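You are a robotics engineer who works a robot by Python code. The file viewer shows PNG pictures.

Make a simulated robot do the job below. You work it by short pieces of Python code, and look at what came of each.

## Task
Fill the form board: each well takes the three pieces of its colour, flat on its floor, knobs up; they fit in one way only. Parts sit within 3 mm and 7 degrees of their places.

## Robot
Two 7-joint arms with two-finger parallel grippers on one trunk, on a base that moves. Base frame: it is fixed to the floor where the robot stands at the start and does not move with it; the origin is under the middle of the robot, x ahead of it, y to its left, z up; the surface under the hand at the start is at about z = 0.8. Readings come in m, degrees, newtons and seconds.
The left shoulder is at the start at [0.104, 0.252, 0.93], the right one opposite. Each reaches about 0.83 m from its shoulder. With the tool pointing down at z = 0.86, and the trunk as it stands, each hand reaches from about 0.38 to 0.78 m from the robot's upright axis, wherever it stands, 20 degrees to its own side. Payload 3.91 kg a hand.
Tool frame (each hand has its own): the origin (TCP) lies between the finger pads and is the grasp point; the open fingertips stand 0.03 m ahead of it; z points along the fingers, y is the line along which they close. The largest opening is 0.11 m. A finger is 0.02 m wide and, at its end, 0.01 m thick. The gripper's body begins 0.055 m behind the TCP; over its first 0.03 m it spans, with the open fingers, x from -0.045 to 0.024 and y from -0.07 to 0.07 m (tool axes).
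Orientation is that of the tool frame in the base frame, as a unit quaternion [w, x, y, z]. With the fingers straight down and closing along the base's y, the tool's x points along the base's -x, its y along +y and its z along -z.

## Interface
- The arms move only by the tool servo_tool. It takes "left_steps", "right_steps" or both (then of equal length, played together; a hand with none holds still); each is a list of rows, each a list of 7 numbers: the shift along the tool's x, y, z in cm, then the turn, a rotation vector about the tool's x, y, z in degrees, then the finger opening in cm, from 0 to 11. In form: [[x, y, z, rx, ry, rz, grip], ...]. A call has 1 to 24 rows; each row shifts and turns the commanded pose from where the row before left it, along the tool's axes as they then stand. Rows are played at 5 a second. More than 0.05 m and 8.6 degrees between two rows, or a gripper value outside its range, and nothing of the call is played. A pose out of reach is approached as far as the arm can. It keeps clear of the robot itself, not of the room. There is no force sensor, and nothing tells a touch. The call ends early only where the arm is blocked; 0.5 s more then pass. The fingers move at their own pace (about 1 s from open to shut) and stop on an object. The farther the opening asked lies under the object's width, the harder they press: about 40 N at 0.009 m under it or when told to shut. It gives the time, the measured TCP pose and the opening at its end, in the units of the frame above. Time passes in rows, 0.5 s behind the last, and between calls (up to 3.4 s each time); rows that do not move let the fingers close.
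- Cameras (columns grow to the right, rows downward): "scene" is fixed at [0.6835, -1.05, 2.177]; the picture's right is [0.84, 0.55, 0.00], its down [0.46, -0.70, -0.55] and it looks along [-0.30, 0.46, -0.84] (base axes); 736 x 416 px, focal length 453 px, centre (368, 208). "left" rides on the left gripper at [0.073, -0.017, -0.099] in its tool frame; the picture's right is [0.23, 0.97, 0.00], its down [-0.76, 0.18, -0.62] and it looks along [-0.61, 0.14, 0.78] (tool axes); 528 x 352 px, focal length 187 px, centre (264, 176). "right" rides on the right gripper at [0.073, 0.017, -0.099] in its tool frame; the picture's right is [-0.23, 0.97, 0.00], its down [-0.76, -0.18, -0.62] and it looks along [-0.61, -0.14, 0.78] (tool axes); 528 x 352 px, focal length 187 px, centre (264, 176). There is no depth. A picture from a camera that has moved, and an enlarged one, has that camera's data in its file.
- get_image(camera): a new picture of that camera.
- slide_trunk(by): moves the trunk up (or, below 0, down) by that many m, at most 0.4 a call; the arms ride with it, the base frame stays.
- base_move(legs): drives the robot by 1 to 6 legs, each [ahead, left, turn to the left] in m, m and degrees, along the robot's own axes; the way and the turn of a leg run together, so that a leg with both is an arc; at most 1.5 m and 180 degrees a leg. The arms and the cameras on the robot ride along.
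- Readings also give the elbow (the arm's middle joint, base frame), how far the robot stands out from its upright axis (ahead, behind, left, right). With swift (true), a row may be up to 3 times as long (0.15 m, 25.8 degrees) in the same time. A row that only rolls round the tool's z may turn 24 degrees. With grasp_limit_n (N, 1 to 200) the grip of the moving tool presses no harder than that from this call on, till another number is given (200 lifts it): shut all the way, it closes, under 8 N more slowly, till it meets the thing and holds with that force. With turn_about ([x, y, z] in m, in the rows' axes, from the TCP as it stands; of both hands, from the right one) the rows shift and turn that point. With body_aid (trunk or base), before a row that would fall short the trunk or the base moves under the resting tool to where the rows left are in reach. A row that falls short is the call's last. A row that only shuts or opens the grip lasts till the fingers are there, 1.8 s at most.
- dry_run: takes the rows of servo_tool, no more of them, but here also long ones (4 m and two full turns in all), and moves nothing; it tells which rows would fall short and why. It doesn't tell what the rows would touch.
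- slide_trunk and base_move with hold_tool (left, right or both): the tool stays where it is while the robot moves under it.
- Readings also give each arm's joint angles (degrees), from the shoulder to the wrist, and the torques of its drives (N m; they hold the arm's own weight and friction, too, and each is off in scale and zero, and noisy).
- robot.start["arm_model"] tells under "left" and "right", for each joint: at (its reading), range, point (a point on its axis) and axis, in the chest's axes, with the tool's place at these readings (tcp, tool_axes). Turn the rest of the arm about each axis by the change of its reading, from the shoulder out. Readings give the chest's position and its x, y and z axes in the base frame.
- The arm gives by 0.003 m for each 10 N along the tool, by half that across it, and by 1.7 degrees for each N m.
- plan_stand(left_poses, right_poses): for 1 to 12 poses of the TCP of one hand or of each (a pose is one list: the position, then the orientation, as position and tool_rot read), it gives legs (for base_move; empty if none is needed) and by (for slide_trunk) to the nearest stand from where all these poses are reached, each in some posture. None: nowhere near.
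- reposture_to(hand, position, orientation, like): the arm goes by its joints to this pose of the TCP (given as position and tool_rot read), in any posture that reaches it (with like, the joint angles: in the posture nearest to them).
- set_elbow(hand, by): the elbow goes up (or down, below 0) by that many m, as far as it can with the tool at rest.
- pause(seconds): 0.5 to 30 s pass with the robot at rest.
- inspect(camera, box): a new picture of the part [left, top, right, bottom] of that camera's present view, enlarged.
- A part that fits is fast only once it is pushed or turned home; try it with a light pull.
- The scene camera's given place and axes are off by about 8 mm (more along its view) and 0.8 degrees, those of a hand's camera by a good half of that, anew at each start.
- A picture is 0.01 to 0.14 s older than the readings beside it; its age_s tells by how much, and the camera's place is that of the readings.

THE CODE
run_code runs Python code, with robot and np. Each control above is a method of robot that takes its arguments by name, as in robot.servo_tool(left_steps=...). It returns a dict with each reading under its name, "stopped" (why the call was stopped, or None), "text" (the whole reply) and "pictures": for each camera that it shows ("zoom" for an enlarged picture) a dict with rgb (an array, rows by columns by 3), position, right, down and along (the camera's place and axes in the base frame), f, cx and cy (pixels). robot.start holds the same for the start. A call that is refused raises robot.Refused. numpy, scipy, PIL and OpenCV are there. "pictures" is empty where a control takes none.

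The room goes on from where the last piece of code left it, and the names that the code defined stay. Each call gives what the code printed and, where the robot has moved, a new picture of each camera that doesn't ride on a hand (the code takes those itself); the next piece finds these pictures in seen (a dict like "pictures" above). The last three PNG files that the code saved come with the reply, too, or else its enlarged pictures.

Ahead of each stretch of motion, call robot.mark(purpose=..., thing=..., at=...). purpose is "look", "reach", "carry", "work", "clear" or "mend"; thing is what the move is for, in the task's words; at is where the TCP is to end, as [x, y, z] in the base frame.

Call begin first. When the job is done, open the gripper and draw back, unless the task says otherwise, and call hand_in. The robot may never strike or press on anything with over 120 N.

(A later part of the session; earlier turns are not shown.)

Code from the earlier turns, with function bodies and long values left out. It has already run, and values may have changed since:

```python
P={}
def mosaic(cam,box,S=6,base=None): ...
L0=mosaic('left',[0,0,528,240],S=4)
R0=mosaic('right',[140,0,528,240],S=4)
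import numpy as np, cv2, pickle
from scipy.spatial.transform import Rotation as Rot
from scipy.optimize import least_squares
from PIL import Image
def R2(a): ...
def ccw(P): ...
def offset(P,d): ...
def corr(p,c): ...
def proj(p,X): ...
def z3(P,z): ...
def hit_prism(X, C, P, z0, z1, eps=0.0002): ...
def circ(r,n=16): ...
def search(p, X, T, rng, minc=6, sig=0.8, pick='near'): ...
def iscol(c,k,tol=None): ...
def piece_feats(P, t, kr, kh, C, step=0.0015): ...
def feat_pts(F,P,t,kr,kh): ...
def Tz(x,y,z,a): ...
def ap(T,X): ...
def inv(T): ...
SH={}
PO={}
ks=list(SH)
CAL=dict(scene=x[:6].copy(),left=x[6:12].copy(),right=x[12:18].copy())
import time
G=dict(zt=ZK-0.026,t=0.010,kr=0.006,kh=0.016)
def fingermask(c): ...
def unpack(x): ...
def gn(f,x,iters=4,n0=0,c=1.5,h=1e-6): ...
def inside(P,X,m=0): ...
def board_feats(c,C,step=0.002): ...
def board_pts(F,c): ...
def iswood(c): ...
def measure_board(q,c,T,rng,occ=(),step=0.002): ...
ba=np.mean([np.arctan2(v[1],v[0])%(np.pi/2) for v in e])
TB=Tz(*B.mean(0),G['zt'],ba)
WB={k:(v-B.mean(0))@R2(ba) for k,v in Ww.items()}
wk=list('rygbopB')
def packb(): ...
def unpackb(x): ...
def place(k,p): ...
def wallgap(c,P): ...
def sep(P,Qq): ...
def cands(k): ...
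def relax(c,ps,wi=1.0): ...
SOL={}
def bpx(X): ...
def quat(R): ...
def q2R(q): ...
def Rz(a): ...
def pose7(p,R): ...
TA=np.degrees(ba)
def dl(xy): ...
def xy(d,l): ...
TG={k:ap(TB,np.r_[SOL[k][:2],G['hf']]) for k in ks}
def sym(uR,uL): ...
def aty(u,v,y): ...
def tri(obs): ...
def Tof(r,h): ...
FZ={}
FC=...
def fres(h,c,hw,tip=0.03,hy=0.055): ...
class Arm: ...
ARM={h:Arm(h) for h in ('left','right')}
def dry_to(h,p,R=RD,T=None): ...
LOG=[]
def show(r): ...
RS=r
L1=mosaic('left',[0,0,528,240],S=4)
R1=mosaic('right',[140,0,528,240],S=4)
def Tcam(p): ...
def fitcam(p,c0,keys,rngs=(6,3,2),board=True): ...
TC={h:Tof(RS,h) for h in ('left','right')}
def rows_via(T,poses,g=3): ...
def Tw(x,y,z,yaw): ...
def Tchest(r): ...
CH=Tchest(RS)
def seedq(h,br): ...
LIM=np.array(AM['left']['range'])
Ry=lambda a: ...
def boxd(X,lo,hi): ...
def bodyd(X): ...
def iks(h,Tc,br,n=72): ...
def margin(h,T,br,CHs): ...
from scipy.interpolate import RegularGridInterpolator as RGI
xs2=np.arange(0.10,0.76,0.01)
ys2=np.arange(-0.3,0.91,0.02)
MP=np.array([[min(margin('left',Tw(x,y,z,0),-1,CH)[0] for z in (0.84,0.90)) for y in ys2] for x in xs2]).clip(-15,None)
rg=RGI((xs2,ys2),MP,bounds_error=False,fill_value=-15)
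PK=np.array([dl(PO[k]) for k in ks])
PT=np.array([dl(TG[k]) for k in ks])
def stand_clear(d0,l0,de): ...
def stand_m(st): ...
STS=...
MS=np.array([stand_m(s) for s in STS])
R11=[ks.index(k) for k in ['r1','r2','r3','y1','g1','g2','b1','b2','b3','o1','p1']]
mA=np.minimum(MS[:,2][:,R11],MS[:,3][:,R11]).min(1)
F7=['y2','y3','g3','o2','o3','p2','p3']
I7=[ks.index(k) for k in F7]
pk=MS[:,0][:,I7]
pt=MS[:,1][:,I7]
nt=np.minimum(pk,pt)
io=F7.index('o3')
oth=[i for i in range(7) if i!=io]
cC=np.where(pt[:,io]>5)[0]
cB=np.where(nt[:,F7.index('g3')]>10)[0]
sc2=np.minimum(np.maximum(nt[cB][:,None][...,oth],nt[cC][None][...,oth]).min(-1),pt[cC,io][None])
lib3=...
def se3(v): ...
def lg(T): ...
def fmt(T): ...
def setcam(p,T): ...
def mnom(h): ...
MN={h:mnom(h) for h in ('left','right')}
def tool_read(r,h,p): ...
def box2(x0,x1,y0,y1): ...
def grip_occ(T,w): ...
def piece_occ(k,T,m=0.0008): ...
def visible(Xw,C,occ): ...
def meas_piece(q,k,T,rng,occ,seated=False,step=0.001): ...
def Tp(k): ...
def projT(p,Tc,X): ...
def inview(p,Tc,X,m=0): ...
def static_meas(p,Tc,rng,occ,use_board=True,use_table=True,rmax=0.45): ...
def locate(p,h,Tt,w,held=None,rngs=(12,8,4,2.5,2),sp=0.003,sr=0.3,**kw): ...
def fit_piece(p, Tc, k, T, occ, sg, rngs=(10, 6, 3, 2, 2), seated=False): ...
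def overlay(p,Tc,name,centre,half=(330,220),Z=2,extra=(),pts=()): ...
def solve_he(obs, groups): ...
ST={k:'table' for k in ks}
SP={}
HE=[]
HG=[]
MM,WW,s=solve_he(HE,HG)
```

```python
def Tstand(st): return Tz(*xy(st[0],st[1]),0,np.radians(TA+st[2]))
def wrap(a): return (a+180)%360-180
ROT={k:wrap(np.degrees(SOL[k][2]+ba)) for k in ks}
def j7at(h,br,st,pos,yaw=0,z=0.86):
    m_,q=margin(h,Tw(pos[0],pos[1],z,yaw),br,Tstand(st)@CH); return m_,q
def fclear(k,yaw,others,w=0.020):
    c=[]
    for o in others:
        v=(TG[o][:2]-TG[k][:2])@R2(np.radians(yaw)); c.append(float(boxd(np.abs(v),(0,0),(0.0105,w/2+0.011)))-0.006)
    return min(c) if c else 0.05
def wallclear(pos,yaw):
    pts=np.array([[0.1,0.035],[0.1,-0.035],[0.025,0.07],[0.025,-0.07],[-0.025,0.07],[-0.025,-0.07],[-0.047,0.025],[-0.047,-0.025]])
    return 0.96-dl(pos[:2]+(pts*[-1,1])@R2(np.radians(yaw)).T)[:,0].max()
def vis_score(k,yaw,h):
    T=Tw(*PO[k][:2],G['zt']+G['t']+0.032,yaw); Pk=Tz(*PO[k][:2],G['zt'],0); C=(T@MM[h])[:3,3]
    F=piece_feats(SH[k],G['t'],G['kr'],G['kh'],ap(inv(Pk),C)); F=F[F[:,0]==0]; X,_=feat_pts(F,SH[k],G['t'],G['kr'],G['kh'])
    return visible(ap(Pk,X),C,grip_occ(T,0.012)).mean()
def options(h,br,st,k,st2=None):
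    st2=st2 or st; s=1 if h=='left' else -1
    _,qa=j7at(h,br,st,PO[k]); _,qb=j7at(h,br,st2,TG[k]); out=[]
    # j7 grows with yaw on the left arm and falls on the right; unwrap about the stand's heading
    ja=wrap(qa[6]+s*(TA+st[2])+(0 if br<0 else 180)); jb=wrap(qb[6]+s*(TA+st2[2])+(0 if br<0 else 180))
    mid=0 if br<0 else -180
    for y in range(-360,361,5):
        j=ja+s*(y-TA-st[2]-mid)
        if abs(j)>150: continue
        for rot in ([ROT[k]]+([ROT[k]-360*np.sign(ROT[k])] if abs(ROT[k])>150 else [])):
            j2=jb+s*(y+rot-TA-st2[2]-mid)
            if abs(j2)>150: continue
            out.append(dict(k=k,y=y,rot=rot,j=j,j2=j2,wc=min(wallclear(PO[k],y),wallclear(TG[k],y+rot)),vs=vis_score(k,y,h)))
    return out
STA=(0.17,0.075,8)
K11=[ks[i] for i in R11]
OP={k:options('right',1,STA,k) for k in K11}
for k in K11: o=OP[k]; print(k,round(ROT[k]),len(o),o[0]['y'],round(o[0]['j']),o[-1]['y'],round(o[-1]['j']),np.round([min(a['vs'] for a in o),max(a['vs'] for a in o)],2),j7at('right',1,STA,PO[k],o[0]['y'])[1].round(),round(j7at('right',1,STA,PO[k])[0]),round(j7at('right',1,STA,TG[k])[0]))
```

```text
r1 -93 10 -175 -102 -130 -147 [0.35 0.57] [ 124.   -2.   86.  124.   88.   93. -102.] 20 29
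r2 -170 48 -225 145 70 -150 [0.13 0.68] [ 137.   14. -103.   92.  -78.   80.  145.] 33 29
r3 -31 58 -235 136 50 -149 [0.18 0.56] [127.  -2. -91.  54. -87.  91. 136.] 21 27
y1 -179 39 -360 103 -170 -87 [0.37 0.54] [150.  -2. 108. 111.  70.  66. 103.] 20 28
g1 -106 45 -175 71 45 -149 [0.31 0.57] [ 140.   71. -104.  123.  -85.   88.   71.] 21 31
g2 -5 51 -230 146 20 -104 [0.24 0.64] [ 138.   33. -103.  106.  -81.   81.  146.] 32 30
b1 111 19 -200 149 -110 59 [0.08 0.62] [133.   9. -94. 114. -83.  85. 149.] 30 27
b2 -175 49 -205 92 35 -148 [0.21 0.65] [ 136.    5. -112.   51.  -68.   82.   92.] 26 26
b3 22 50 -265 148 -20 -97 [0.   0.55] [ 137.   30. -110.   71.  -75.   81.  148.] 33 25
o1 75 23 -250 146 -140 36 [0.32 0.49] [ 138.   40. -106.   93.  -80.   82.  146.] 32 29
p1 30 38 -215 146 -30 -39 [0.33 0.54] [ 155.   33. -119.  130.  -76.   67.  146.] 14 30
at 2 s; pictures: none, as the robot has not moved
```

```python
for k in ('r1','y1','g1','p1'):
    q,El,cl=iks('right',inv(Tstand(STA)@CH)@Tw(*PO[k][:2],0.86,-90),1,n=24); print(k,ap(inv(Tstand(STA)),np.r_[PO[k][:2],0])[:2])
    for a,e,c in zip(q,ap(CH,El),cl):
        if np.all((a[:6]>LIM[:6,0])&(a[:6]<LIM[:6,1])): print('   ',a.round(),e.round(2),round(c,3))
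```

```text
r1 [ 0.2824 -0.5468]
    [107.   0.  75. 124.  96. 111. 174.] [ 0.4  -0.29  0.94] 0.116
    [120.  -2.  83. 124.  90.  98. 173.] [ 0.42 -0.27  1.01] 0.095
    [133.  -2.  92. 124.  84.  84. 174.] [ 0.41 -0.27  1.08] 0.073
    [145.  -1. 100. 124.  77.  71. 176.] [ 0.4  -0.28  1.15] 0.066
    [ 158.    2.  108.  124.   69.   58. -179.] [ 0.36 -0.29  1.21] 0.043
    [ 170.    7.  115.  124.   57.   45. -171.] [ 0.32 -0.32  1.25] 0.035
    [-43.  66.  86. 124. -90.  99. -55.] [-0.02 -0.57  1.  ] 0.249
    [-14.  63.  67. 124. -97. 112. -56.] [-0.   -0.56  0.94] 0.244
y1 [ 0.3603 -0.5578]
    [ 110.   -2.   75.  111.   98.  108. -171.] [ 0.41 -0.27  0.96] 0.106
    [ 122.   -5.   85.  111.   90.   96. -172.] [ 0.42 -0.26  1.02] 0.085
    [ 134.   -5.   95.  111.   82.   83. -171.] [ 0.41 -0.26  1.08] 0.066
    [ 146.   -3.  105.  111.   74.   70. -168.] [ 0.4  -0.27  1.15] 0.061
    [ 157.    1.  114.  111.   63.   58. -163.] [ 0.37 -0.29  1.2 ] 0.044
    [ 167.    7.  122.  111.   50.   48. -154.] [ 0.33 -0.32  1.24] 0.038
    [-22.  79.  65. 111. -93. 100. -55.] [ 0.06 -0.59  1.  ] 0.259
    [  14.   71.   39.  111. -101.  113.  -56.] [ 0.07 -0.57  0.94] 0.252
g1 [ 0.4288 -0.3384]
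    [ 152.   70. -118.  123.  -83.   83.  -14.] [ 0.21 -0.56  1.08] 0.188
    [113.  71. -74. 123. -90.  97. -14.] [ 0.22 -0.56  1.01] 0.188
    [ 85.  64. -40. 123. -96. 111. -14.] [ 0.22 -0.54  0.94] 0.188
p1 [ 0.3869 -0.1323]
    [ 159.   31. -123.  130.  -74.   62.   20.] [ 0.34 -0.4   1.19] 0.075
    [ 145.   37. -108.  130.  -80.   76.   23.] [ 0.35 -0.43  1.12] 0.083
    [129.  39. -91. 130. -86.  90.  25.] [ 0.36 -0.44  1.05] 0.091
    [112.  37. -73. 130. -91. 104.  25.] [ 0.36 -0.43  0.98] 0.097
at 2 s; pictures: none, as the robot has not moved
```

```python
def margin(h,T,br,CHs,full=False):
    Tc=inv(CHs)@T; o=iks(h,Tc,br)
    if o is None: return -99,None
    s=1 if h=='left' else -1
    q,El,cl=o; m=np.minimum(q-LIM[:,0],LIM[:,1]-q); m[:,3]=np.minimum(m[:,3],q[:,3]-25); m[:,1]=np.minimum(m[:,1],88-q[:,1]); Ew=ap(CHs,El)
    S=ap(CHs,np.array([0.02,0.252*s,0])); w=(T[:3,3]-0.19*T[:3,2]-S)[:2]; side=(Ew[:,:2]-S[:2])@np.array([-w[1],w[0]])*s/np.linalg.norm(w)
    mm=np.minimum.reduce([m[:,:6].min(1),cl*400,(Ew[:,2]-0.94)*400,np.where(side>0,99,-20)]); i=np.argmax(mm); return mm[i],q[i]
MP=np.array([[min(margin('left',Tw(x,y,z,0),-1,CH)[0] for z in (0.84,0.90)) for y in ys2] for x in xs2]).clip(-15,None)
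rg=RGI((xs2,ys2),MP,bounds_error=False,fill_value=-15)
print('     ',' '.join(f'{y:5.2f}' for y in ys2[::4]))
for i in range(len(xs2)-1,-1,-4): print(f'{xs2[i]:5.2f}',' '.join(f'{v:5.0f}' if v>0 else '    .' for v in MP[i,::4]))
MS=np.array([stand_m(s) for s in STS])
def best(need,n=5):
    v=np.min([MS[:,a,ks.index(k)] for a,k in need],0)
    for i in np.argsort(-v)[:n]: print('  ',np.round(STS[i],3),v[i].round(1),round(stand_clear(*STS[i]),3),{k+'pt'[a%2]:int(MS[i,a,ks.index(k)]) for a,k in need if MS[i,a,ks.index(k)]<20})
K9=['r2','r3','g1','g2','b1','b2','b3','o1','p1']
print('A');best([(a,k) for k in K9 for a in (2,3)])
print('B');best([(a,k) for k in ('y3','g3') for a in (0,1)])
print("B'");best([(0,'o3')])
print('C');best([(a,k) for k in ('y2','o2','p2','p3','r1','y1') for a in (0,1)]+[(1,'o3')])
print('B+p3');best([(a,k) for k in ('y3','g3','p3') for a in (0,1)])
```

```text
-0.30 -0.22 -0.14 -0.06  0.02  0.10  0.18  0.26  0.34  0.42  0.50  0.58  0.66  0.74  0.82  0.90
 0.75     .     .     .     .     .     .     .     .     .     .     .     .     .     .     .     .
 0.71     .     .     .     .     .     .     5     9     2     .     .     .     .     .     .     .
 0.67     .     .     .     .     5    23    30    29    29    20     .     .     .     .     .     .
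 0.63     .     .     .     7    24    30    29    28    28    27    26     .     .     .     .     .
 0.59     .     .     .    17    28    29    29    28    26    25    25    24     .     .     .     .
 0.55     .     .     6    21    30    29    28    27    26    25    23    24    14     .     .     .
 0.51     .     .    10    23    29    28    27    25    23    20    17    16    19     .     .     .
 0.47     .     .    12    24    29    29    28    26    22    14    10     9    11    11     .     .
 0.43     .     .    13    25    30    25    20    19    17     9     6     6     6    11     .     .
 0.39     .     .    14    25    27    17    12    10    12     5     5     6     5     6     .     .
 0.35     .     .    13    21    20    10     4     2     5     6     8     9     8     5     7     .
 0.31     .     .     6     6     6     3     .     .     .     5    11    11    13     9     6     .
 0.27     .     .     .     .     .     .     .     .     .     .    11    13    12    13     5     .
 0.23     .     .     .     .     .     .     .     .     .     .     7    11    12    11    10     .
 0.19     .     .     .     .     .     .     .     .     .     .     3    13    11    13    12     .
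 0.15     .     .     .     .     .     .     .     .     .     .     0    12    13    11    13     .
 0.11     .     .     .     .     .     .     .     .     .     .     .    12    13    11    12     .
A
   [0.16 0.1  5.  ] 16.5 0.175 {'r3p': 18, 'g1p': 19, 'b2p': 16, 'b3t': 17, 'o1t': 16, 'p1p': 16}
   [0.18  0.075 5.   ] 14.7 0.155 {'r3p': 15, 'b1t': 19, 'b2t': 17, 'b3t': 14, 'p1p': 15}
   [ 0.14  0.1  10.  ] 12.8 0.179 {'g1p': 13, 'b1t': 17, 'b2p': 19, 'b2t': 15, 'b3t': 12, 'o1t': 13, 'p1p': 15}
   [0.18 0.1  5.  ] 12.8 0.155 {'g1p': 17, 'b1t': 19, 'b2t': 17, 'b3t': 14, 'p1p': 12}
   [ 0.14   0.075 10.   ] 12.7 0.179 {'r3p': 19, 'g1p': 16, 'b1t': 18, 'b2p': 12, 'b2t': 15, 'b3t': 12, 'p1p': 17}
B
   [  0.2   0.1 -40. ] 11.2 0.043 {'y3p': 11, 'y3t': 16, 'g3p': 11}
   [  0.18   0.1  -40.  ] 7.8 0.063 {'y3p': 12, 'y3t': 8, 'g3p': 7}
   [  0.2     0.075 -40.   ] 7.4 0.043 {'y3p': 11, 'g3p': 7}
   [  0.2     0.075 -35.   ] 5.8 0.053 {'y3p': 12, 'y3t': 15, 'g3p': 5}
   [  0.22   0.05 -30.  ] 5.2 0.044 {'y3p': 9, 'y3t': 17, 'g3p': 5}
B'
   [0.26  0.225 5.   ] 26.3 0.05 {}
   [0.28  0.225 5.   ] 25.9 0.05 {}
   [0.24  0.225 0.   ] 25.9 0.045 {}
   [0.28 0.2  5.  ] 25.6 0.055 {}
   [0.28  0.175 5.   ] 25.2 0.055 {}
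C
   [  0.24  -0.2  -20.  ] 5.3 0.05 {'y2p': 9, 'o2p': 9, 'o2t': 12, 'p2p': 11, 'p3p': 5, 'r1p': 16}
   [  0.2   -0.15 -35.  ] 5.0 0.053 {'y2p': 6, 'o2p': 5, 'o2t': 16, 'p2p': 5, 'p3p': 10}
   [  0.22  -0.15 -30.  ] 4.9 0.044 {'y2p': 5, 'o2p': 4, 'o2t': 9, 'p2p': 5, 'p3p': 11}
   [  0.22   -0.175 -30.   ] 4.8 0.044 {'y2p': 5, 'o2p': 4, 'p2p': 4, 'p3p': 9}
   [  0.22   -0.175 -25.   ] 4.1 0.056 {'y2p': 6, 'o2p': 6, 'o2t': 4, 'p2p': 8, 'p3p': 6, 'o3t': 16}
B+p3
   [ 0.28 -0.15 -5.  ] -15.0 0.055 {'y3p': -10, 'y3t': 19, 'g3p': -14, 'p3p': 9, 'p3t': 10}
   [ 0.26 -0.05 -5.  ] -15.0 0.075 {'y3t': -2, 'g3p': -14, 'g3t': 11, 'p3p': 9, 'p3t': -14}
   [ 0.26 -0.15 10.  ] -15.0 0.059 {'y3p': -14, 'y3t': -3, 'g3p': -14, 'g3t': 4, 'p3p': 13, 'p3t': -14}
   [  0.24    0.025 -15.   ] -15.0 0.064 {'y3p': 9, 'y3t': -11, 'g3p': 3, 'g3t': 9, 'p3p': 4, 'p3t': -14}
   [  0.24  -0.05 -20.  ] -15.0 0.05 {'y3p': 6, 'g3p': -14, 'p3p': 9, 'p3t': -9}
at 2 s; pictures: none, as the robot has not moved
```

```python
def chest_at(by):
    T=np.eye(4); T[:3,:3]=Rot.from_euler('y',34.13-54.4*by,degrees=True).as_matrix(); T[:3,3]=0.0665-0.215*by,0,1.041+by; return T
def stand_clear(d0,l0,de,fx=0.06):
    R=R2(np.radians(de)); c=np.array([d0,l0])
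    b=np.array([[fx,0.19],[fx,-0.19],[-0.05,0.25],[-0.05,-0.25],[-0.22,0.25],[-0.22,-0.25]])@R.T+c
    cl=min(0.411-b[:,0].max(),0.52-b[:,1].max())
    for lg_ in ((0.44,-0.44),(0.48,-0.44),(0.44,-0.48),(0.365,0.55)):
        cl=min(cl,float(boxd((np.array(lg_)-c)@R,(-0.15,-0.19),(0.2,0.19))))
    return cl
for by in (0.06,0.12):
    CHb=chest_at(by)
    MP=np.array([[min(margin('left',Tw(x,y,z,0),-1,CHb)[0] for z in (0.84,0.90)) for y in ys2] for x in xs2]).clip(-15,None)
    rg=RGI((xs2,ys2),MP,bounds_error=False,fill_value=-15)
    print('BY',by); print('     ',' '.join(f'{y:5.2f}' for y in ys2[::4]))
    for i in range(len(xs2)-1,-1,-4): print(f'{xs2[i]:5.2f}',' '.join(f'{v:5.0f}' if v>0 else '    .' for v in MP[i,::4]))
    STS=[(d0,l0,de) for d0 in np.arange(0.12,0.37,0.02) for l0 in np.arange(-0.5,0.26,0.025) for de in range(-45,46,5) if stand_clear(d0,l0,de,0.03)>=0.04]
    MS=np.array([stand_m(s) for s in STS])
    print('A');best([(a,k) for k in K9 for a in (2,3)],2)
    print('A11');best([(a,k) for k in K11 for a in (2,3)],2)
    print('B');best([(a,k) for k in ('y3','g3') for a in (0,1)],2)
    print("B'");best([(0,'o3')],2)
    print('C');best([(a,k) for k in ('y2','o2','p2','p3','r1','y1') for a in (0,1)]+[(1,'o3')],3)
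```

```text
BY 0.06
      -0.30 -0.22 -0.14 -0.06  0.02  0.10  0.18  0.26  0.34  0.42  0.50  0.58  0.66  0.74  0.82  0.90
 0.75     .     .     .     .     .     .     .     .     .     .     .     .     .     .     .     .
 0.71     .     .     .     .     .     .     .     .     .     .     .     .     .     .     .     .
 0.67     .     .     .     .     .    16    24    27    23    13     .     .     .     .     .     .
 0.63     .     .     .     .    23    35    35    34    33    34    20     .     .     .     .     .
 0.59     .     .     .    15    30    37    36    36    34    32    32    18     .     .     .     .
 0.55     .     .     3    21    33    36    35    34    34    29    26    26     6     .     .     .
 0.51     .     .     9    24    36    37    36    34    30    23    20    18    22     .     .     .
 0.47     .     .    12    26    36    36    31    30    25    17    13    14    14     5     .     .
 0.43     .     .    13    27    36    28    23    21    19    13    11    10    12    14     .     .
 0.39     .     .    14    27    29    20    14    13    15    10     9     9    11    12     .     .
 0.35     .     .    13    27    22    12     6     5     7     9    11    12    11    10     3     .
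 0.31     .     .    12    22    16     5     .     .     .     7    14    16    15    12    11     .
 0.27     .     .     9     9     9     .     .     .     .     1    12    17    18    16    11     .
 0.23     .     .     .     .     .     .     .     .     .     .     8    18    19    19    12     .
 0.19     .     .     .     .     .     .     .     .     .     .     4    17    17    18    16     .
 0.15     .     .     .     .     .     .     .     .     .     .     1    16    16    17    18     .
 0.11     .     .     .     .     .     .     .     .     .     .     .    15    15    16    18     .
A
   [0.18 0.1  5.  ] 15.2 0.155 {'r3p': 19, 'g1p': 19, 'b2t': 19, 'b3t': 16, 'p1p': 15}
   [0.2   0.125 0.   ] 14.0 0.145 {'r3p': 17, 'o1t': 15, 'p1p': 14}
A11
   [ 0.18  0.05 10.  ] 12.7 0.139 {'r1p': 15, 'r3p': 18, 'y1p': 13, 'g1p': 17, 'b1t': 15, 'b2t': 13, 'b3t': 12, 'p1p': 15}
   [ 0.14  0.05 15.  ] 12.0 0.164 {'r1p': 18, 'r3p': 18, 'y1p': 14, 'y1t': 17, 'g1p': 15, 'b1t': 14, 'b2p': 13, 'b2t': 12, 'b3t': 12, 'p1p': 17}
B
   [  0.22    0.075 -40.   ] 17.2 0.023 {'y3p': 17, 'g3p': 17}
   [  0.22   0.1  -40.  ] 15.4 0.023 {'y3p': 17, 'y3t': 15, 'g3p': 18}
B'
   [0.28  0.225 5.   ] 32.1 0.05 {}
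   [ 0.3    0.225 10.   ] 31.9 0.019 {}
C
   [  0.26  -0.2  -20.  ] 10.9 0.03 {'y2p': 11, 'o2p': 12, 'o2t': 14, 'p2p': 12, 'p3p': 10, 'r1p': 15}
   [  0.24   -0.175 -30.   ] 10.6 0.024 {'y2p': 11, 'o2p': 10, 'p2p': 10, 'p3p': 16}
   [  0.22   -0.175 -30.   ] 10.4 0.044 {'y2p': 10, 'o2p': 10, 'o2t': 13, 'p2p': 10, 'p3p': 11}
BY 0.12
      -0.30 -0.22 -0.14 -0.06  0.02  0.10  0.18  0.26  0.34  0.42  0.50  0.58  0.66  0.74  0.82  0.90
 0.75     .     .     .     .     .     .     .     .     .     .     .     .     .     .     .     .
 0.71     .     .     .     .     .     .     .     .     .     .     .     .     .     .     .     .
 0.67     .     .     .     .     .     .    11    14     9     .     .     .     .     .     .     .
 0.63     .     .     .     .    10    26    33    35    32    24     4     .     .     .     .     .
 0.59     .     .     .    10    27    39    39    37    38    37    28     2     .     .     .     .
 0.55     .     .     .    18    32    39    40    38    37    32    29    26     .     .     .     .
 0.51     .     .     6    22    35    38    39    38    32    26    23    22    16     .     .     .
 0.47     .     .    10    25    37    38    35    34    27    20    18    19    19     .     .     .
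 0.43     .     .    12    27    39    32    26    25    22    18    16    15    17    13     .     .
 0.39     .     .    13    27    32    23    18    16    19    15    14    15    16    17     .     .
 0.35     .     .    13    27    25    16    10     8    11    14    15    16    16    15     .     .
 0.31     .     .    13    26    19     9     3     1     3    11    18    19    18    17     6     .
 0.27     .     .    11    23    13     2     .     .     .     4    15    22    21    18    16     .
 0.23     .     .     8    12     8     .     .     .     .     .    10    23    23    21    16     .
 0.19     .     .     .     .     .     .     .     .     .     .     6    21    21    24    18     .
 0.15     .     .     .     .     .     .     .     .     .     .     3    18    20    23    22     .
 0.11     .     .     .     .     .     .     .     .     .     .     1    17    19    22    25     .
A
   [ 0.2   0.05 10.  ] 15.7 0.119 {'r3p': 16, 'g1p': 18, 'b1t': 18, 'b2p': 19, 'b2t': 16, 'b3t': 16, 'p1p': 15}
   [ 0.16   0.075 15.   ] 15.5 0.144 {'r3t': 19, 'g1p': 16, 'b1t': 17, 'b2p': 18, 'b2t': 16, 'b3t': 15, 'p1p': 15}
A11
   [ 0.2   0.05 10.  ] 15.7 0.119 {'r1p': 15, 'r3p': 16, 'y1p': 18, 'g1p': 18, 'b1t': 18, 'b2p': 19, 'b2t': 16, 'b3t': 16, 'p1p': 15}
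   [ 0.16   0.075 15.   ] 15.5 0.144 {'r3t': 19, 'y1p': 19, 'y1t': 18, 'g1p': 16, 'b1t': 17, 'b2p': 18, 'b2t': 16, 'b3t': 15, 'p1p': 15}
B
   [  0.22    0.075 -40.   ] 14.4 0.023 {'y3t': 15, 'g3p': 14}
   [  0.26    0.025 -25.   ] 7.5 0.016 {'y3p': 16, 'y3t': 9, 'g3p': 7}
B'
   [0.3   0.225 5.   ] 31.8 0.035 {}
   [0.32 0.2  5.  ] 31.2 0.015 {}
C
   [  0.26  -0.2  -25.  ] 10.5 0.016 {'y2p': 14, 'o2p': 15, 'o2t': 15, 'p2p': 15, 'p3p': 10}
   [  0.24   -0.175 -30.   ] 8.2 0.024 {'y2p': 15, 'o2p': 15, 'o2t': 8, 'p2p': 16, 'p3p': 15, 'o3t': 19}
   [  0.24  -0.2  -25.  ] 1.2 0.036 {'y2p': 7, 'o2p': 16, 'o2t': 3, 'p2p': 16, 'p3p': 1, 'o3t': 15}
at 2 s; pictures: none, as the robot has not moved
```

```python
STA=(0.165,0.095,5)
OP={k:options('right',1,STA,k) for k in K9}
def seq_cost(order,OP,y0,p0,done=()):
    done=list(done); prev=[(0,y0,[])]; pp=p0
    for k in order:
        d=np.linalg.norm(PO[k][:2]-pp); cur=[]; oth=[o for o in done]
        py=np.array([p[1] for p in prev]); pc=np.array([p[0] for p in prev])
        for o in OP[k]:
            key=(k,o['y'],o['rot'],tuple(sorted(a for a in oth if a[0]==k[0])))
            if key not in FCC: FCC[key]=fclear(k,o['y']+o['rot'],key[3])
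            c0=max(0,0.006-FCC[key])*2500+max(0,0.03-o['wc'])*1000+max(0,0.45-o['vs'])*20+(max(0,abs(o['j'])-120)+max(0,abs(o['j2'])-120))*0.1+(abs(o['rot'])-abs(ROT[k]))/8.5
            dy=np.abs(py-o['y']); c=pc+np.maximum(dy/8.4,d/0.045)+dy*0.02; i=np.argmin(c)
            cur.append((c[i]+c0,o['y']+o['rot'],prev[i][2]+[dict(o,fc=FCC[key])]))
        prev=cur; pp=TG[k][:2]; done.append(k)
    return min(prev,key=lambda t:t[0])
FCC={}
def search_order(keys,OP,y0,p0,done=(),valid=lambda o:True,n=1500,seed=0):
    rs=np.random.RandomState(seed); o=list(keys); cb=seq_cost(o,OP,y0,p0,done); bestv=cb
    for it in range(n):
        a=o.copy(); a.insert(rs.randint(len(a)),a.pop(rs.randint(len(a))))
        if not valid(a): continue
        c=seq_cost(a,OP,y0,p0,done)
        if c[0]<cb[0]+rs.exponential(1.0*(1-it/n)): o,cb=a,c
        if cb[0]<bestv[0]: bestv=cb
    return bestv
TS=Tstand(STA); h0=TS@TC['right']
valid=lambda o:o.index('b3')>max(o.index('b1'),o.index('b2')) and o[0] in('p1','o1','g2','g1')
bv=search_order(['p1','g1','g2','b1','b2','b3','o1','r2','r3'],OP,TA+STA[2],h0[:2,3],valid=valid)
print(bv[0]); PLAN=bv[2]
for o in PLAN: print({k:(round(float(v),3) if not isinstance(v,str) else v) for k,v in o.items()})
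def dry_chain(h,TS,way,T=None,y=0):
    # way: (x,y,z,yaw) in the base frame as it will be at the stand TS
    T=TC[h] if T is None else T; out=[]; hd=np.degrees(np.arctan2(TS[1,0],TS[0,0])); pos=T[:3,3]
    for w in way:
        p=ap(inv(TS),np.array(w[:3])); yy=w[3]-hd; n=int(abs(yy-y)//170)+1
        for i in range(1,n+1): out.append(Tw(*(pos+(p-pos)*i/n),y+(yy-y)*i/n))
        pos,y=p,yy
    return robot.dry_run(**{h+'_steps':rows_via(T,out)})['text']
for i,o in enumerate(PLAN):
    k=o['k']; way=[(*xy(0.68,-0.1),0.9,-80),(*PO[k][:2],0.9,o['y']),(*PO[k][:2],0.838,o['y']),(*PO[k][:2],0.9,o['y']),(*TG[k][:2],0.9,o['y']+o['rot']),(*TG[k][:2],0.85,o['y']+o['rot'])]
    print(k,dry_chain('right',TS,way)[:200])
```

```text
76.26142412841425
{'k': 'g2', 'y': 5.0, 'rot': -4.877, 'j': -92.748, 'j2': -138.947, 'wc': 0.074, 'vs': 0.391, 'fc': 0.05}
{'k': 'b2', 'y': 0.0, 'rot': -174.821, 'j': -119.408, 'j2': 17.844, 'wc': 0.077, 'vs': 0.652, 'fc': 0.05}
{'k': 'b1', 'y': -175.0, 'rot': 111.487, 'j': 121.165, 'j2': -86.984, 'wc': 0.132, 'vs': 0.589, 'fc': 0.023}
{'k': 'p1', 'y': -65.0, 'rot': 30.303, 'j': -7.228, 'j2': -117.781, 'wc': 0.05, 'vs': 0.529, 'fc': 0.05}
{'k': 'r2', 'y': -25.0, 'rot': -169.519, 'j': -58.168, 'j2': 77.446, 'wc': 0.127, 'vs': 0.659, 'fc': 0.05}
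{'k': 'o1', 'y': -175.0, 'rot': 74.993, 'j': 66.543, 'j2': -64.28, 'wc': 0.06, 'vs': 0.478, 'fc': 0.05}
{'k': 'r3', 'y': -105.0, 'rot': -30.989, 'j': 2.743, 'j2': 12.881, 'wc': 0.111, 'vs': 0.544, 'fc': 0.015}
{'k': 'g1', 'y': -140.0, 'rot': -106.415, 'j': 31.34, 'j2': 106.414, 'wc': 0.03, 'vs': 0.523, 'fc': 0.012}
{'k': 'b3', 'y': -240.0, 'rot': 21.883, 'j': 118.201, 'j2': 66.962, 'wc': 0.052, 'vs': 0.319, 'fc': 0.004}
g2 every row is in reach
b2 every row is in reach
b1 every row is in reach
p1 every row is in reach
r2 every row is in reach
o1 every row is in reach
r3 every row is in reach
g1 every row is in reach
b3 every row is in reach
at 2 s; pictures: scene
```

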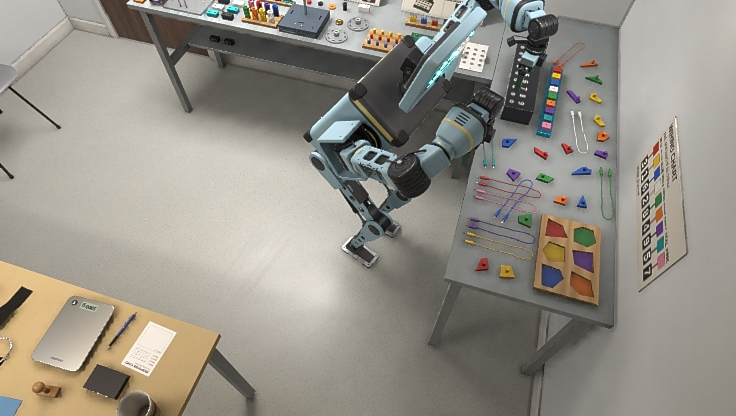

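```python
def keep(r):
    global RS
    RS=r; LOG.append({k:v for k,v in r.items() if k not in('pictures','text')}); return r
def Tbase(r): x,y,a=r['robot x, y, heading']; return Tz(x,y,0,np.radians(a))
def leg_to(TS,r):
    D=inv(Tbase(r))@TS; th=np.arctan2(D[1,0],D[0,0]); v=R2(-th/2)@D[:2,3]/np.sinc(th/2/np.pi)
    return [float(v[0]),float(v[1]),float(np.degrees(th))]
leg=leg_to(TS,RS); print(leg,TS[:2,3])
robot.mark(purpose='reach',thing='green piece',at=[float(v) for v in (TS@TC['right'])[:3,3]])
r=keep(robot.base_move(legs=[leg])); show(r)
def snap(h,S=3,box=(0,0,528,226)): return mosaic(h,list(box),S=S)
for h in ('left','right'):
    p=snap(h); Tr=tool_read(r,h,p); Tg=inv(WW[0])@Tr; T,info=locate(p,h,Tg,0.11,rmax=0.8,rngs=(16,10,6,3,2),sp=0.01,sr=1); print(h,fmt(inv(Tg)@T),info['n'],info['res'],info['inl'])
    overlay(p,T@MM[h],f'ov_{h}.png',np.array([0.7,0.2,0.8]),half=(790,330),Z=1); HE.append((h,Tr,T@MM[h])); HG.append(1); P[h]=(p,T)
```

```text
[0.1549145089219121, 0.11267237935989044, 21.599731645963942] [0.131  0.1382]
t 4.2 stopped None
   left_position [0.3988, 0.6143, 1.1094]
   left_tool_rot [0.0, -0.188, 0.982, 0.0]
   left_width 0.1099
   left_joint angles [21.9, 131.3, 35.0, 103.5, 133.4, -95.2, 33.1]
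   left_elbow [0.0981, 0.6527, 1.2522]
   right_position [0.5523, 0.2351, 1.102]
   right_tool_rot [0.001, -0.187, 0.982, 0.001]
   right_width 0.1103
   right_joint angles [156.5, 22.3, -83.7, 96.4, -57.3, 103.7, -100.1]
   right_elbow [0.5871, -0.0564, 1.2038]
   trunk travel left (down, up) [-0.29, 0.224]
   robot x, y, heading [0.1316, 0.1359, 21.4]
   stands out [0.474, 0.317, 0.572, 0.414]
   chest position [0.1933, 0.163, 1.0411]
   chest axes [[0.7693, 0.3048, -0.5615], [-0.3686, 0.9296, -0.0003], [0.5218, 0.2072, 0.8275]]
left mm [0.11 1.26 0.32] deg [-0.    0.05 -0.02] 2334 0.13836494727019188 0.9635818337617823
right mm [-0.5   0.49 -0.3 ] deg [-0.04  0.03 -0.06] 3940 0.16410833079220924 0.915736040609137
at 4 s; pictures: scene, ov_left.png, ov_right.png
```

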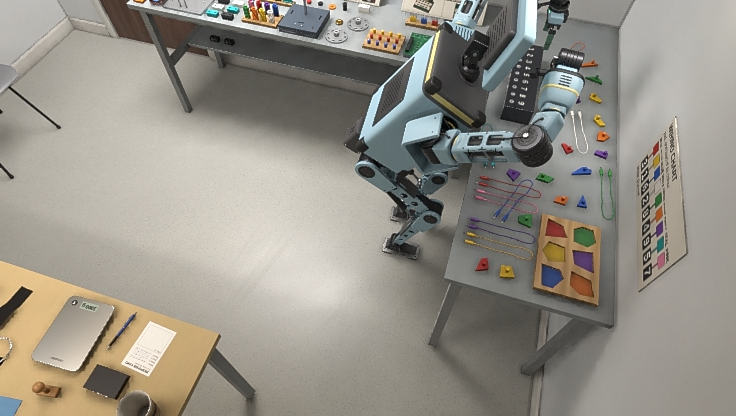

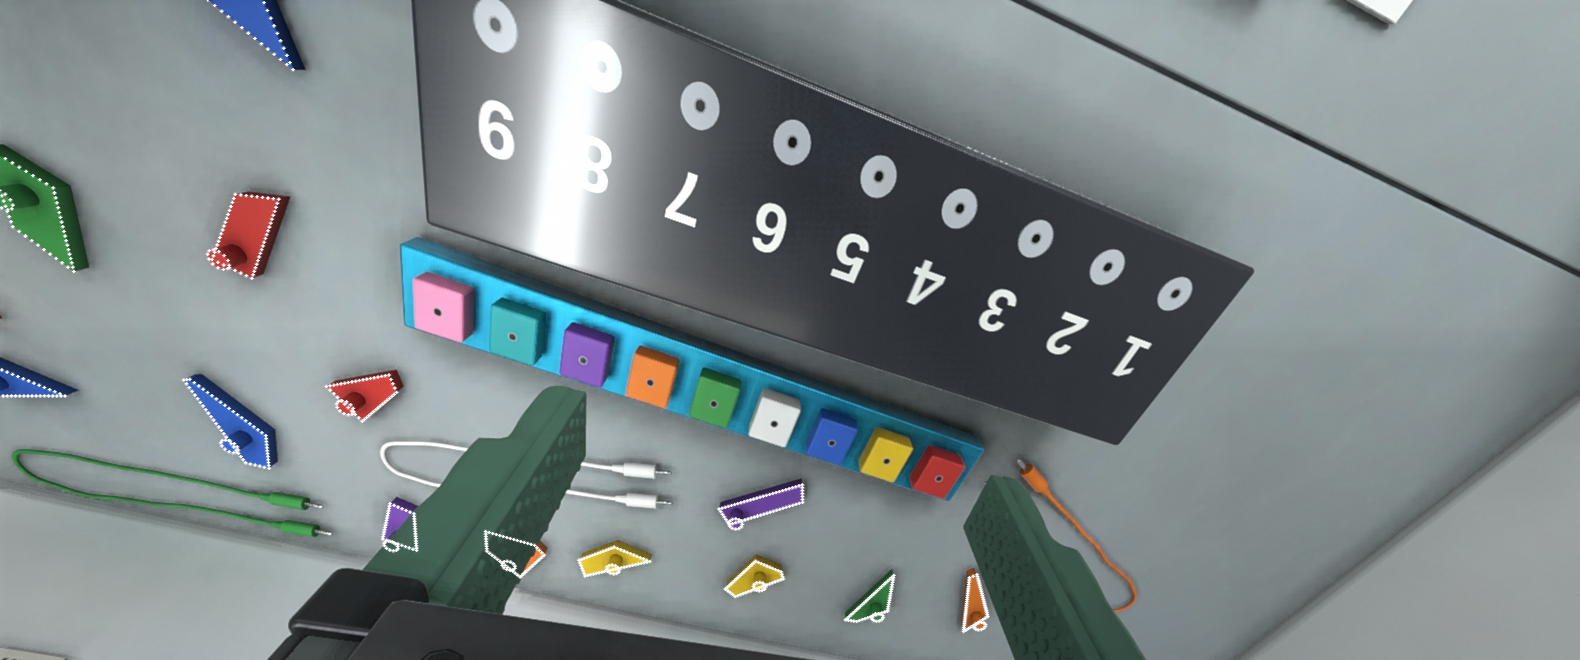

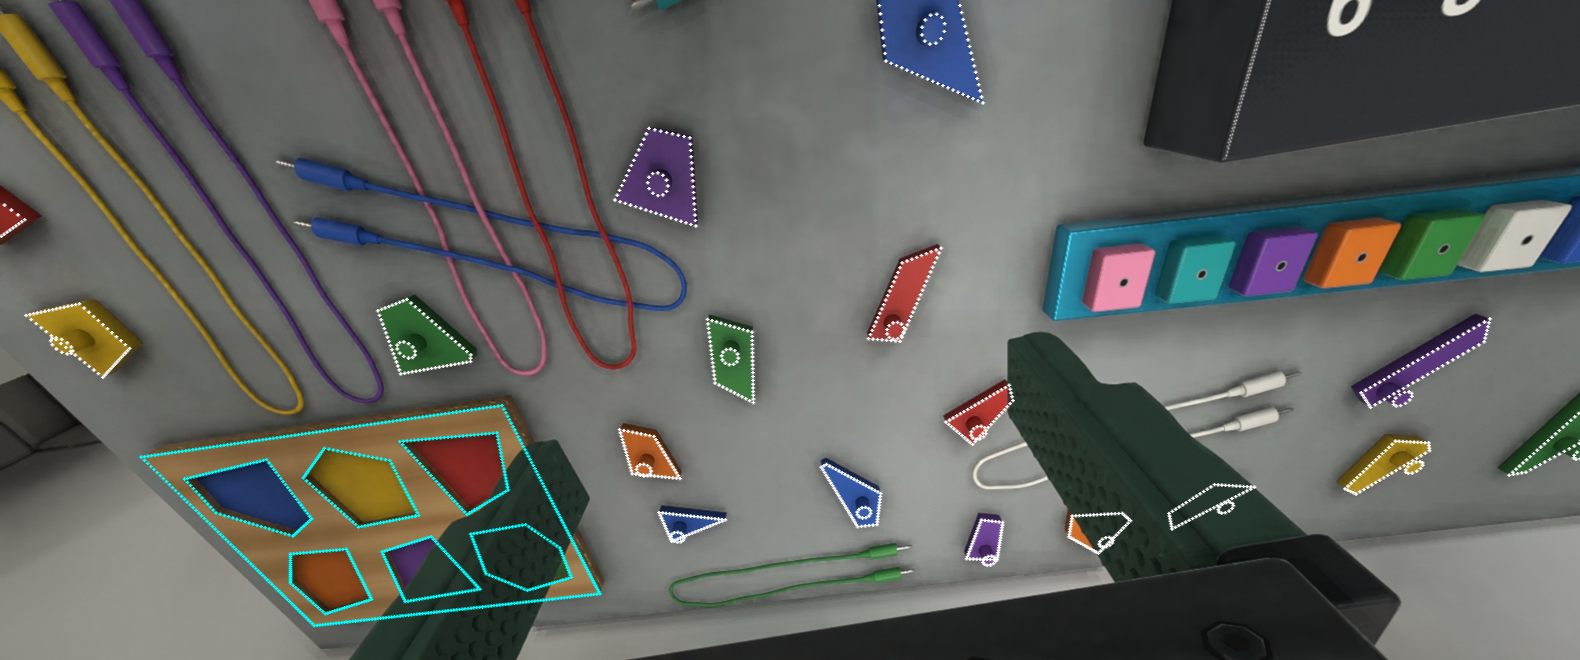

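```python
lib4=r'''
def yaw_of(T): return np.degrees(np.arctan2(-T[1,0],-T[0,0]))
def ramp(n,r0=2,r1=2):
    i=np.arange(n)+0.5; w=np.minimum(1,np.minimum(i/max(r0,1e-3),(n-i)/max(r1,1e-3))); return np.cumsum(w)/w.sum()
def poseRz(T,yaw): return Rz(-yaw)@T[:3,:3]
def path(Ta,Tb,dyaw,zc,lift=(),land=(),yaw_from=None,via=None,lim=(0.047,8.45),nmin=3):
    # lift: heights over the start for the first rows (no shift); land: heights over the end for the last rows
    ya=yaw_of(Ta); La=poseRz(Ta,ya); dyaw=dyaw+wrap(yaw_of(Tb)-ya-dyaw); Lb=poseRz(Tb,ya+dyaw); dL=Rot.from_matrix(Lb@La.T).as_rotvec()
    yf=len(lift) if yaw_from is None else yaw_from
    for n in range(nmin,60):
        N=len(lift)+n+len(land); s=np.r_[np.zeros(len(lift)),ramp(n,2,2.2),np.ones(len(land))]
        ny=len(lift)+n-yf; sy=np.r_[np.zeros(yf),ramp(ny,1.3,1.3),np.ones(len(land))]
        z0=Ta[2,3]+(lift[-1] if len(lift) else 0); z1=Tb[2,3]+(land[0] if len(land) else 0)
        i=np.arange(1,n+1); u=i/n
        if zc is None: zm=z0+(z1-z0)*ramp(n,2,2.2)
        else:
            k0=min(3,n/2); k1=min(3,n/2)
            zm=zc+(z0-zc)*np.clip(1-i/k0,0,1)**2+(z1-zc)*np.clip(1-(n-i)/k1,0,1)**2
        z=np.r_[Ta[2,3]+np.array(lift),zm,Tb[2,3]+np.r_[land[1:],0][:len(land)]]
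        Ts=[]
        for j in range(N):
            T=np.eye(4); T[:2,3]=Ta[:2,3]+(Tb[:2,3]-Ta[:2,3])*s[j]+(0 if via is None else np.array(via)*4*s[j]*(1-s[j])); T[2,3]=z[j]
            T[:3,:3]=Rz(ya+dyaw*sy[j])@Rot.from_rotvec(dL*s[j]).as_matrix()@La; Ts.append(T)
        R=np.array(rows_via(Ta,Ts))
        if np.linalg.norm(R[:,:3],axis=1).max()<=lim[0]*100 and np.linalg.norm(R[:,3:6],axis=1).max()<=lim[1]: return Ts
    raise ValueError('no path')
def play(h,Ts,grip,check=True,**kw):
    rows=rows_via(CMD[h],Ts); g=np.broadcast_to(grip,len(rows))
    for r_,v in zip(rows,g): r_[6]=float(v)
    if check and len(rows)<=24:
        t=robot.dry_run(**{h+'_steps':rows})['text']
        if 'every row' not in t: raise RuntimeError(t)
    nch=int(np.ceil(len(rows)/24)); sz=int(np.ceil(len(rows)/nch))
    for i in range(0,len(rows),sz):
        r=keep(robot.servo_tool(**{h+'_steps':rows[i:i+sz]},**kw)); CMD[h]=Ts[min(i+sz,len(rows))-1].copy()
        if r['stopped']: print(r['text']); raise RuntimeError('stopped: '+str(r['stopped']))
    print('  %s %d rows t=%.1f w=%.4f j=%s el=%s chest z %.3f'%(h,len(rows),r['time_s'],r[h+'_width'],np.round(r[h+'_joint angles']).astype(int),r[h+'_elbow'],r['chest position'][2]))
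    return r
def mark(purpose,k,T): robot.mark(purpose=purpose,thing=NAME[k[0]]+' piece' if k in ks else k,at=[round(float(v),4) for v in (WW[0]@T)[:3,3]])
def look(h,held=None,S=3,**kw):
    p=snap(h,S); Tr=tool_read(RS,h,p); Tg=inv(WW[0])@Tr; w=RS[h+'_width']
    T,info=locate(p,h,Tg,w,held=held,**kw)
    print('  look n=%d res=%.2f inl=%.2f | vs reading %s | vs cmd %s'%(info['n'],info['res'],info.get('inl',0),fmt(inv(Tg)@T),fmt(inv(CMD[h])@T)))
    VIEW.append(dict(h=h,p=p,T=T,Cam=T@MM[h],Tr=Tr,w=w,held=held,ST=dict(ST),SP={k:v.copy() for k,v in SP.items()},cmd=CMD[h].copy(),n=info['n'],t=RS['time_s']))
    return p,T,info
'''
open('lib4.py','w').write(lib4); exec(lib4)
NAME=dict(r='red',y='yellow',g='green',b='blue',o='orange',p='purple')
VIEW=[]; HG=[0]*len(HE); MM,WW,s=solve_he(HE,HG)
for h in MM: print(h,MM[h][:3,3],fmt(inv(MN[h])@MM[h]))
CMD={h:[o[2] for o in HE if o[0]==h][-1]@inv(MM[h]) for h in MM}
GAP=0.002; ZG=G['zt']+G['t']+GAP+0.03
h='right'; o=PLAN[0]; k=o['k']; Tb=Tw(*PO[k][:2],ZG+0.028,o['y'])
Ts=path(CMD[h],Tb,o['y']-yaw_of(CMD[h]),None)
mark('reach',k,Tw(*PO[k][:2],ZG,o['y']))
play(h,Ts,2.2)
p,T,info=look(h); overlay(p,T@MM[h],'ov.png',Tp(k)[:3,3]);
```

```text
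left [ 0.0808 -0.0192 -0.1014] mm [-0.73 -4.5  -6.94] deg [0.01 0.12 0.2 ]
right [ 0.0672  0.0187 -0.0917] mm [ 3.3  -0.12  8.94] deg [0.4  0.1  0.29]
  right 8 rows t=6.2 w=0.0224 j=[ 137   32 -101  104  -80   83  -93] el=[0.6262, -0.0948, 1.0864] chest z 1.038
  look n=892 res=0.28 inl=0.82 | vs reading mm [-1.    0.52 -0.77] deg [-0.13 -0.22 -0.05] | vs cmd mm [ 0.27  0.85 -0.36] deg [-0.16  0.08 -0.23]
at 6 s; pictures: scene, ov.png
```

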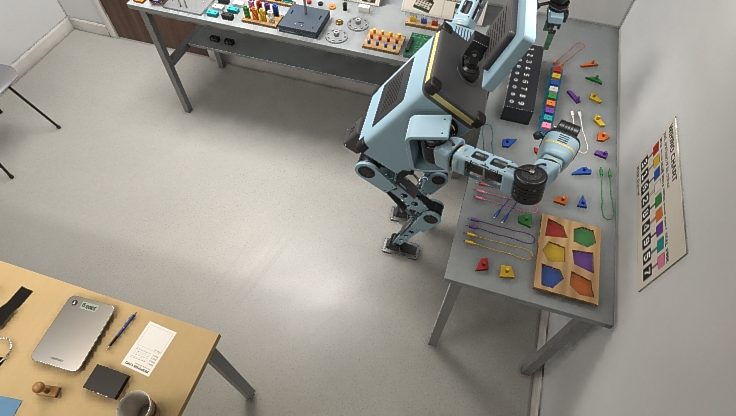

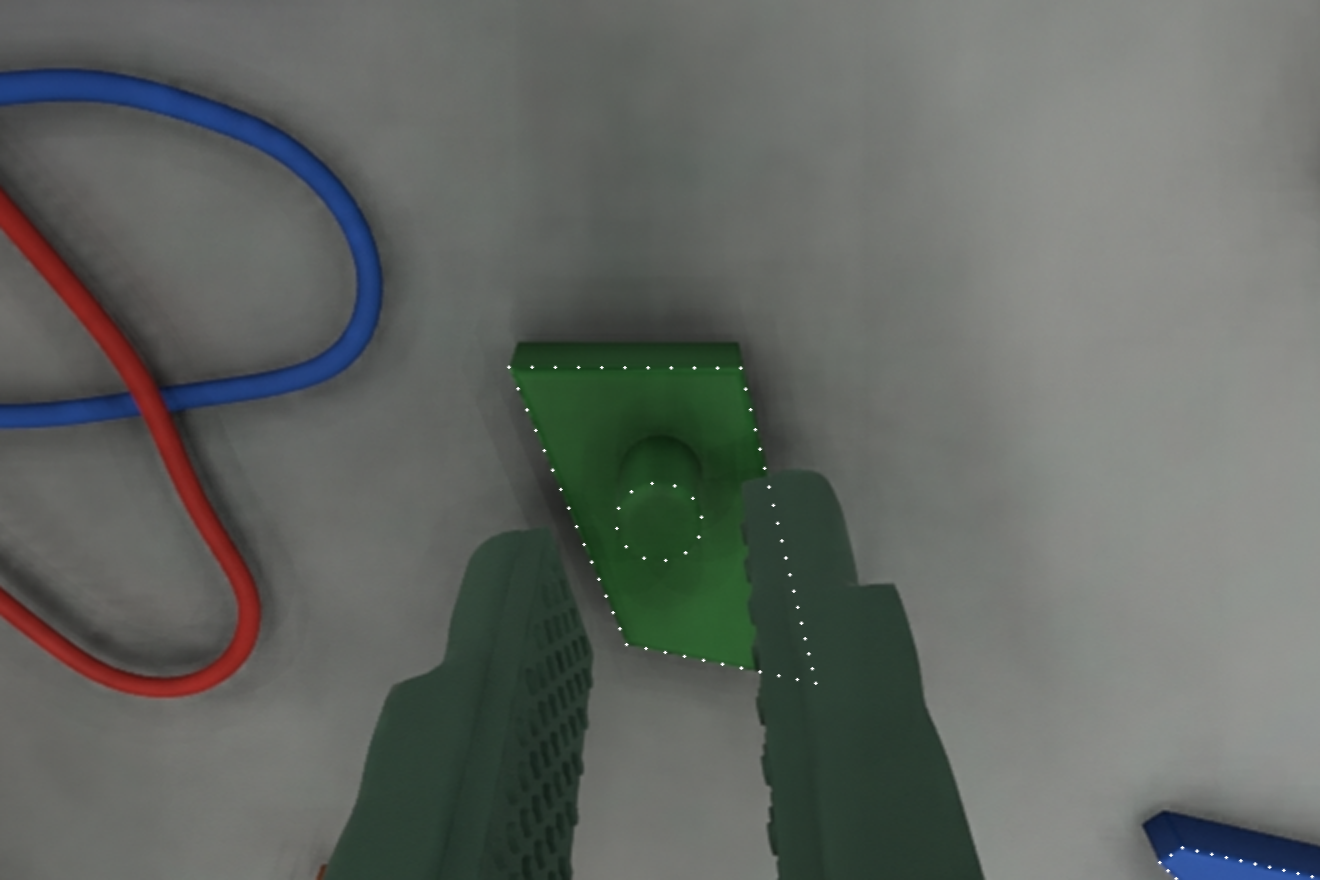

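```python
Tc=T@MM[h]; u=projT(p,Tc,Tp(k)[:3,3][None])[0].astype(int); x0,y0=u[0]-330,u[1]-220
def tool_bp(h,p,uv,x=0.0097):
    d=MM[h][:3,:3]@np.array([(uv[0]-p['cx'])/p['f'],(uv[1]-p['cy'])/p['f'],1]); o=MM[h][:3,3]; return o+d*(x-o[0])/d[0]
for uv in ((553,529),(743,482),(445,660),(390,688),(858,586),(895,585),(470,560),(830,485)): print(uv,tool_bp(h,p,(x0+(uv[0]+.5)/2-.5,y0+(uv[1]+.5)/2-.5))*1000)
def corrected(h,T,Tdes): return Tdes@inv(T)@CMD[h]
def lerpT(A,B,s): return A@se3(lg(inv(A)@B)*s)
def descend(h,Tn,lat=(0.7,1,1),ver=(0.3,0.75,1)):
    A=CMD[h]; out=[]
    for a,b in zip(lat,ver):
        T_=lerpT(A,Tn,a); T_[2,3]=A[2,3]+(Tn[2,3]-A[2,3])*b; out.append(T_)
    return out
Tk,fi=fit_piece(p,Tc,k,Tp(k),grip_occ(T,RS[h+'_width']),[1e-5,1e-5,0.05,0.003,0.003,0.002]); print(fmt(inv(Tp(k))@Tk),fi['res'],fi['n'])
Tdes=Tw(*Tk[:2,3],Tk[2,3]+G['t']+GAP+0.03,o['y'])
Ts=descend(h,corrected(h,T,Tdes))
play(h,Ts+[Ts[-1]],[2.2,2.2,2.2,0.6])
p,T,info=look(h); overlay(p,T@MM[h],'ov.png',Tp(k)[:3,3]); print(fmt(inv(Tdes)@T))
```

```text
(553, 529) [  9.7    -11.0784  28.6465]
(743, 482) [ 9.7    12.016  29.9989]
(445, 660) [  9.7    -20.366    4.1926]
(390, 688) [  9.7    -25.7079   0.9962]
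(858, 586) [ 9.7    22.1106  2.1913]
(895, 585) [ 9.7    25.5008  1.0286]
(470, 560) [  9.7    -20.9774  25.3197]
(830, 485) [ 9.7    21.7051 24.454 ]
mm [ 0.2  -0.04 -0.3 ] deg [-0.    0.    0.05] 0.18054583113029973 163
  right 4 rows t=7.9 w=0.0107 j=[ 134   32 -102  104  -83   81  -92] el=[0.6338, -0.094, 1.0735] chest z 1.038
  look n=543 res=0.38 inl=0.67 | vs reading mm [-0.7   0.28  1.35] deg [ 0.05 -0.2   0.04] | vs cmd mm [-0.19  0.92 -1.74] deg [-0.08 -0.28  0.1 ]
mm [-0.46  0.07 -1.38] deg [ 0.08 -0.36  0.33]
at 8 s; pictures: scene, ov.png
```

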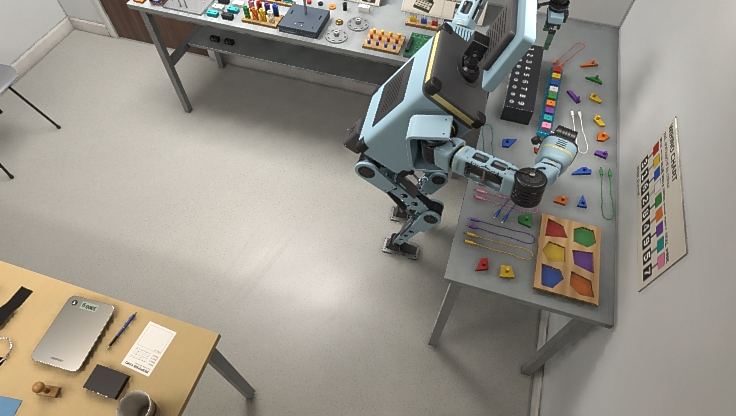

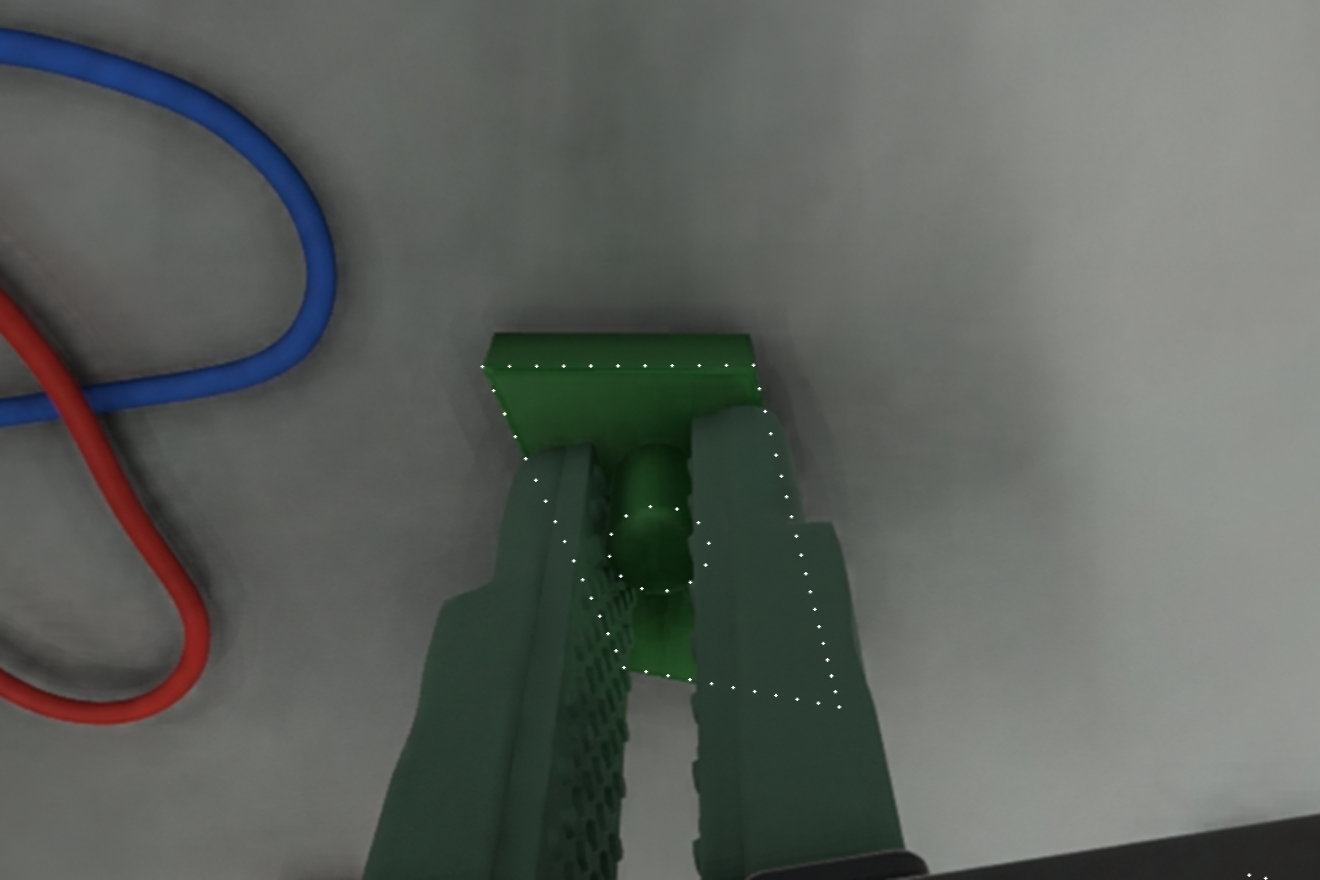

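```python
def hist(n=3):
    for v in VIEW[-n:]:
        r=[l for l in LOG if l['time_s']==v['t']][-1]; h=v['h']
        print(v['t'],'cmd',(WW[0]@v['cmd'])[:3,3],'read',r[h+'_position'],'camread',(Tcam(v['p'])@inv(MN[h]))[:3,3],'fk',(Tchest(r)@ARM[h].fk(np.radians(r[h+'_joint angles']))[0])[:3,3],'vis',(WW[0]@v['T'])[:3,3], r[h+'_joint torques'])
hist()
Tk,fi=fit_piece(p,T@MM[h],k,Tp(k),grip_occ(T,RS[h+'_width']),[0.01,0.01,0.05,0.003,0.003,0.002]); print(fmt(inv(Tp(k))@Tk),fi['res'],fi['n'],fi['sd'])
print((inv(T)@Tk)[:3,3])
for m_ in info['M']: print(m_[0],len(m_[1]),np.median(np.abs(np.sum((projT(p,T@MM[h],m_[2])-m_[3])*m_[4],1))))
overlay(p,T@MM[h],'ov.png',Tp(k)[:3,3],half=(790,338),Z=1);
```

```text
6.2 cmd [0.6442 0.2111 0.8675] read [0.6427, 0.2118, 0.8677] camread [0.6431 0.2109 0.8665] fk [0.6427 0.2111 0.8664] vis [0.6439 0.2119 0.8679] [14.88, 0.36, 10.21, -1.04, 0.0, -0.04, 0.11]
7.9 cmd [0.6447 0.2102 0.8388] read [0.6444, 0.2112, 0.842] camread [0.6439 0.2104 0.8419] fk [0.6444 0.2105 0.8409] vis [0.6449 0.2112 0.8406] [10.93, 0.75, 7.1, -0.4, -0.26, 0.16, 0.06]
mm [ 0.48 -0.21 -0.2 ] deg [-0.04 -0.18 -0.6 ] 0.1957909198584709 75 [0.0047 0.0026 0.0029 0.0001 0.0001 0.0002]
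[ 0.0005 -0.0002  0.044 ]
B 6 1.5161633203137939
r2 173 0.21870839916794882
r3 67 0.3731592539002993
g1 223 0.3960397888815501
g2 74 0.7748029794539479
at 8 s; pictures: ov.png
```

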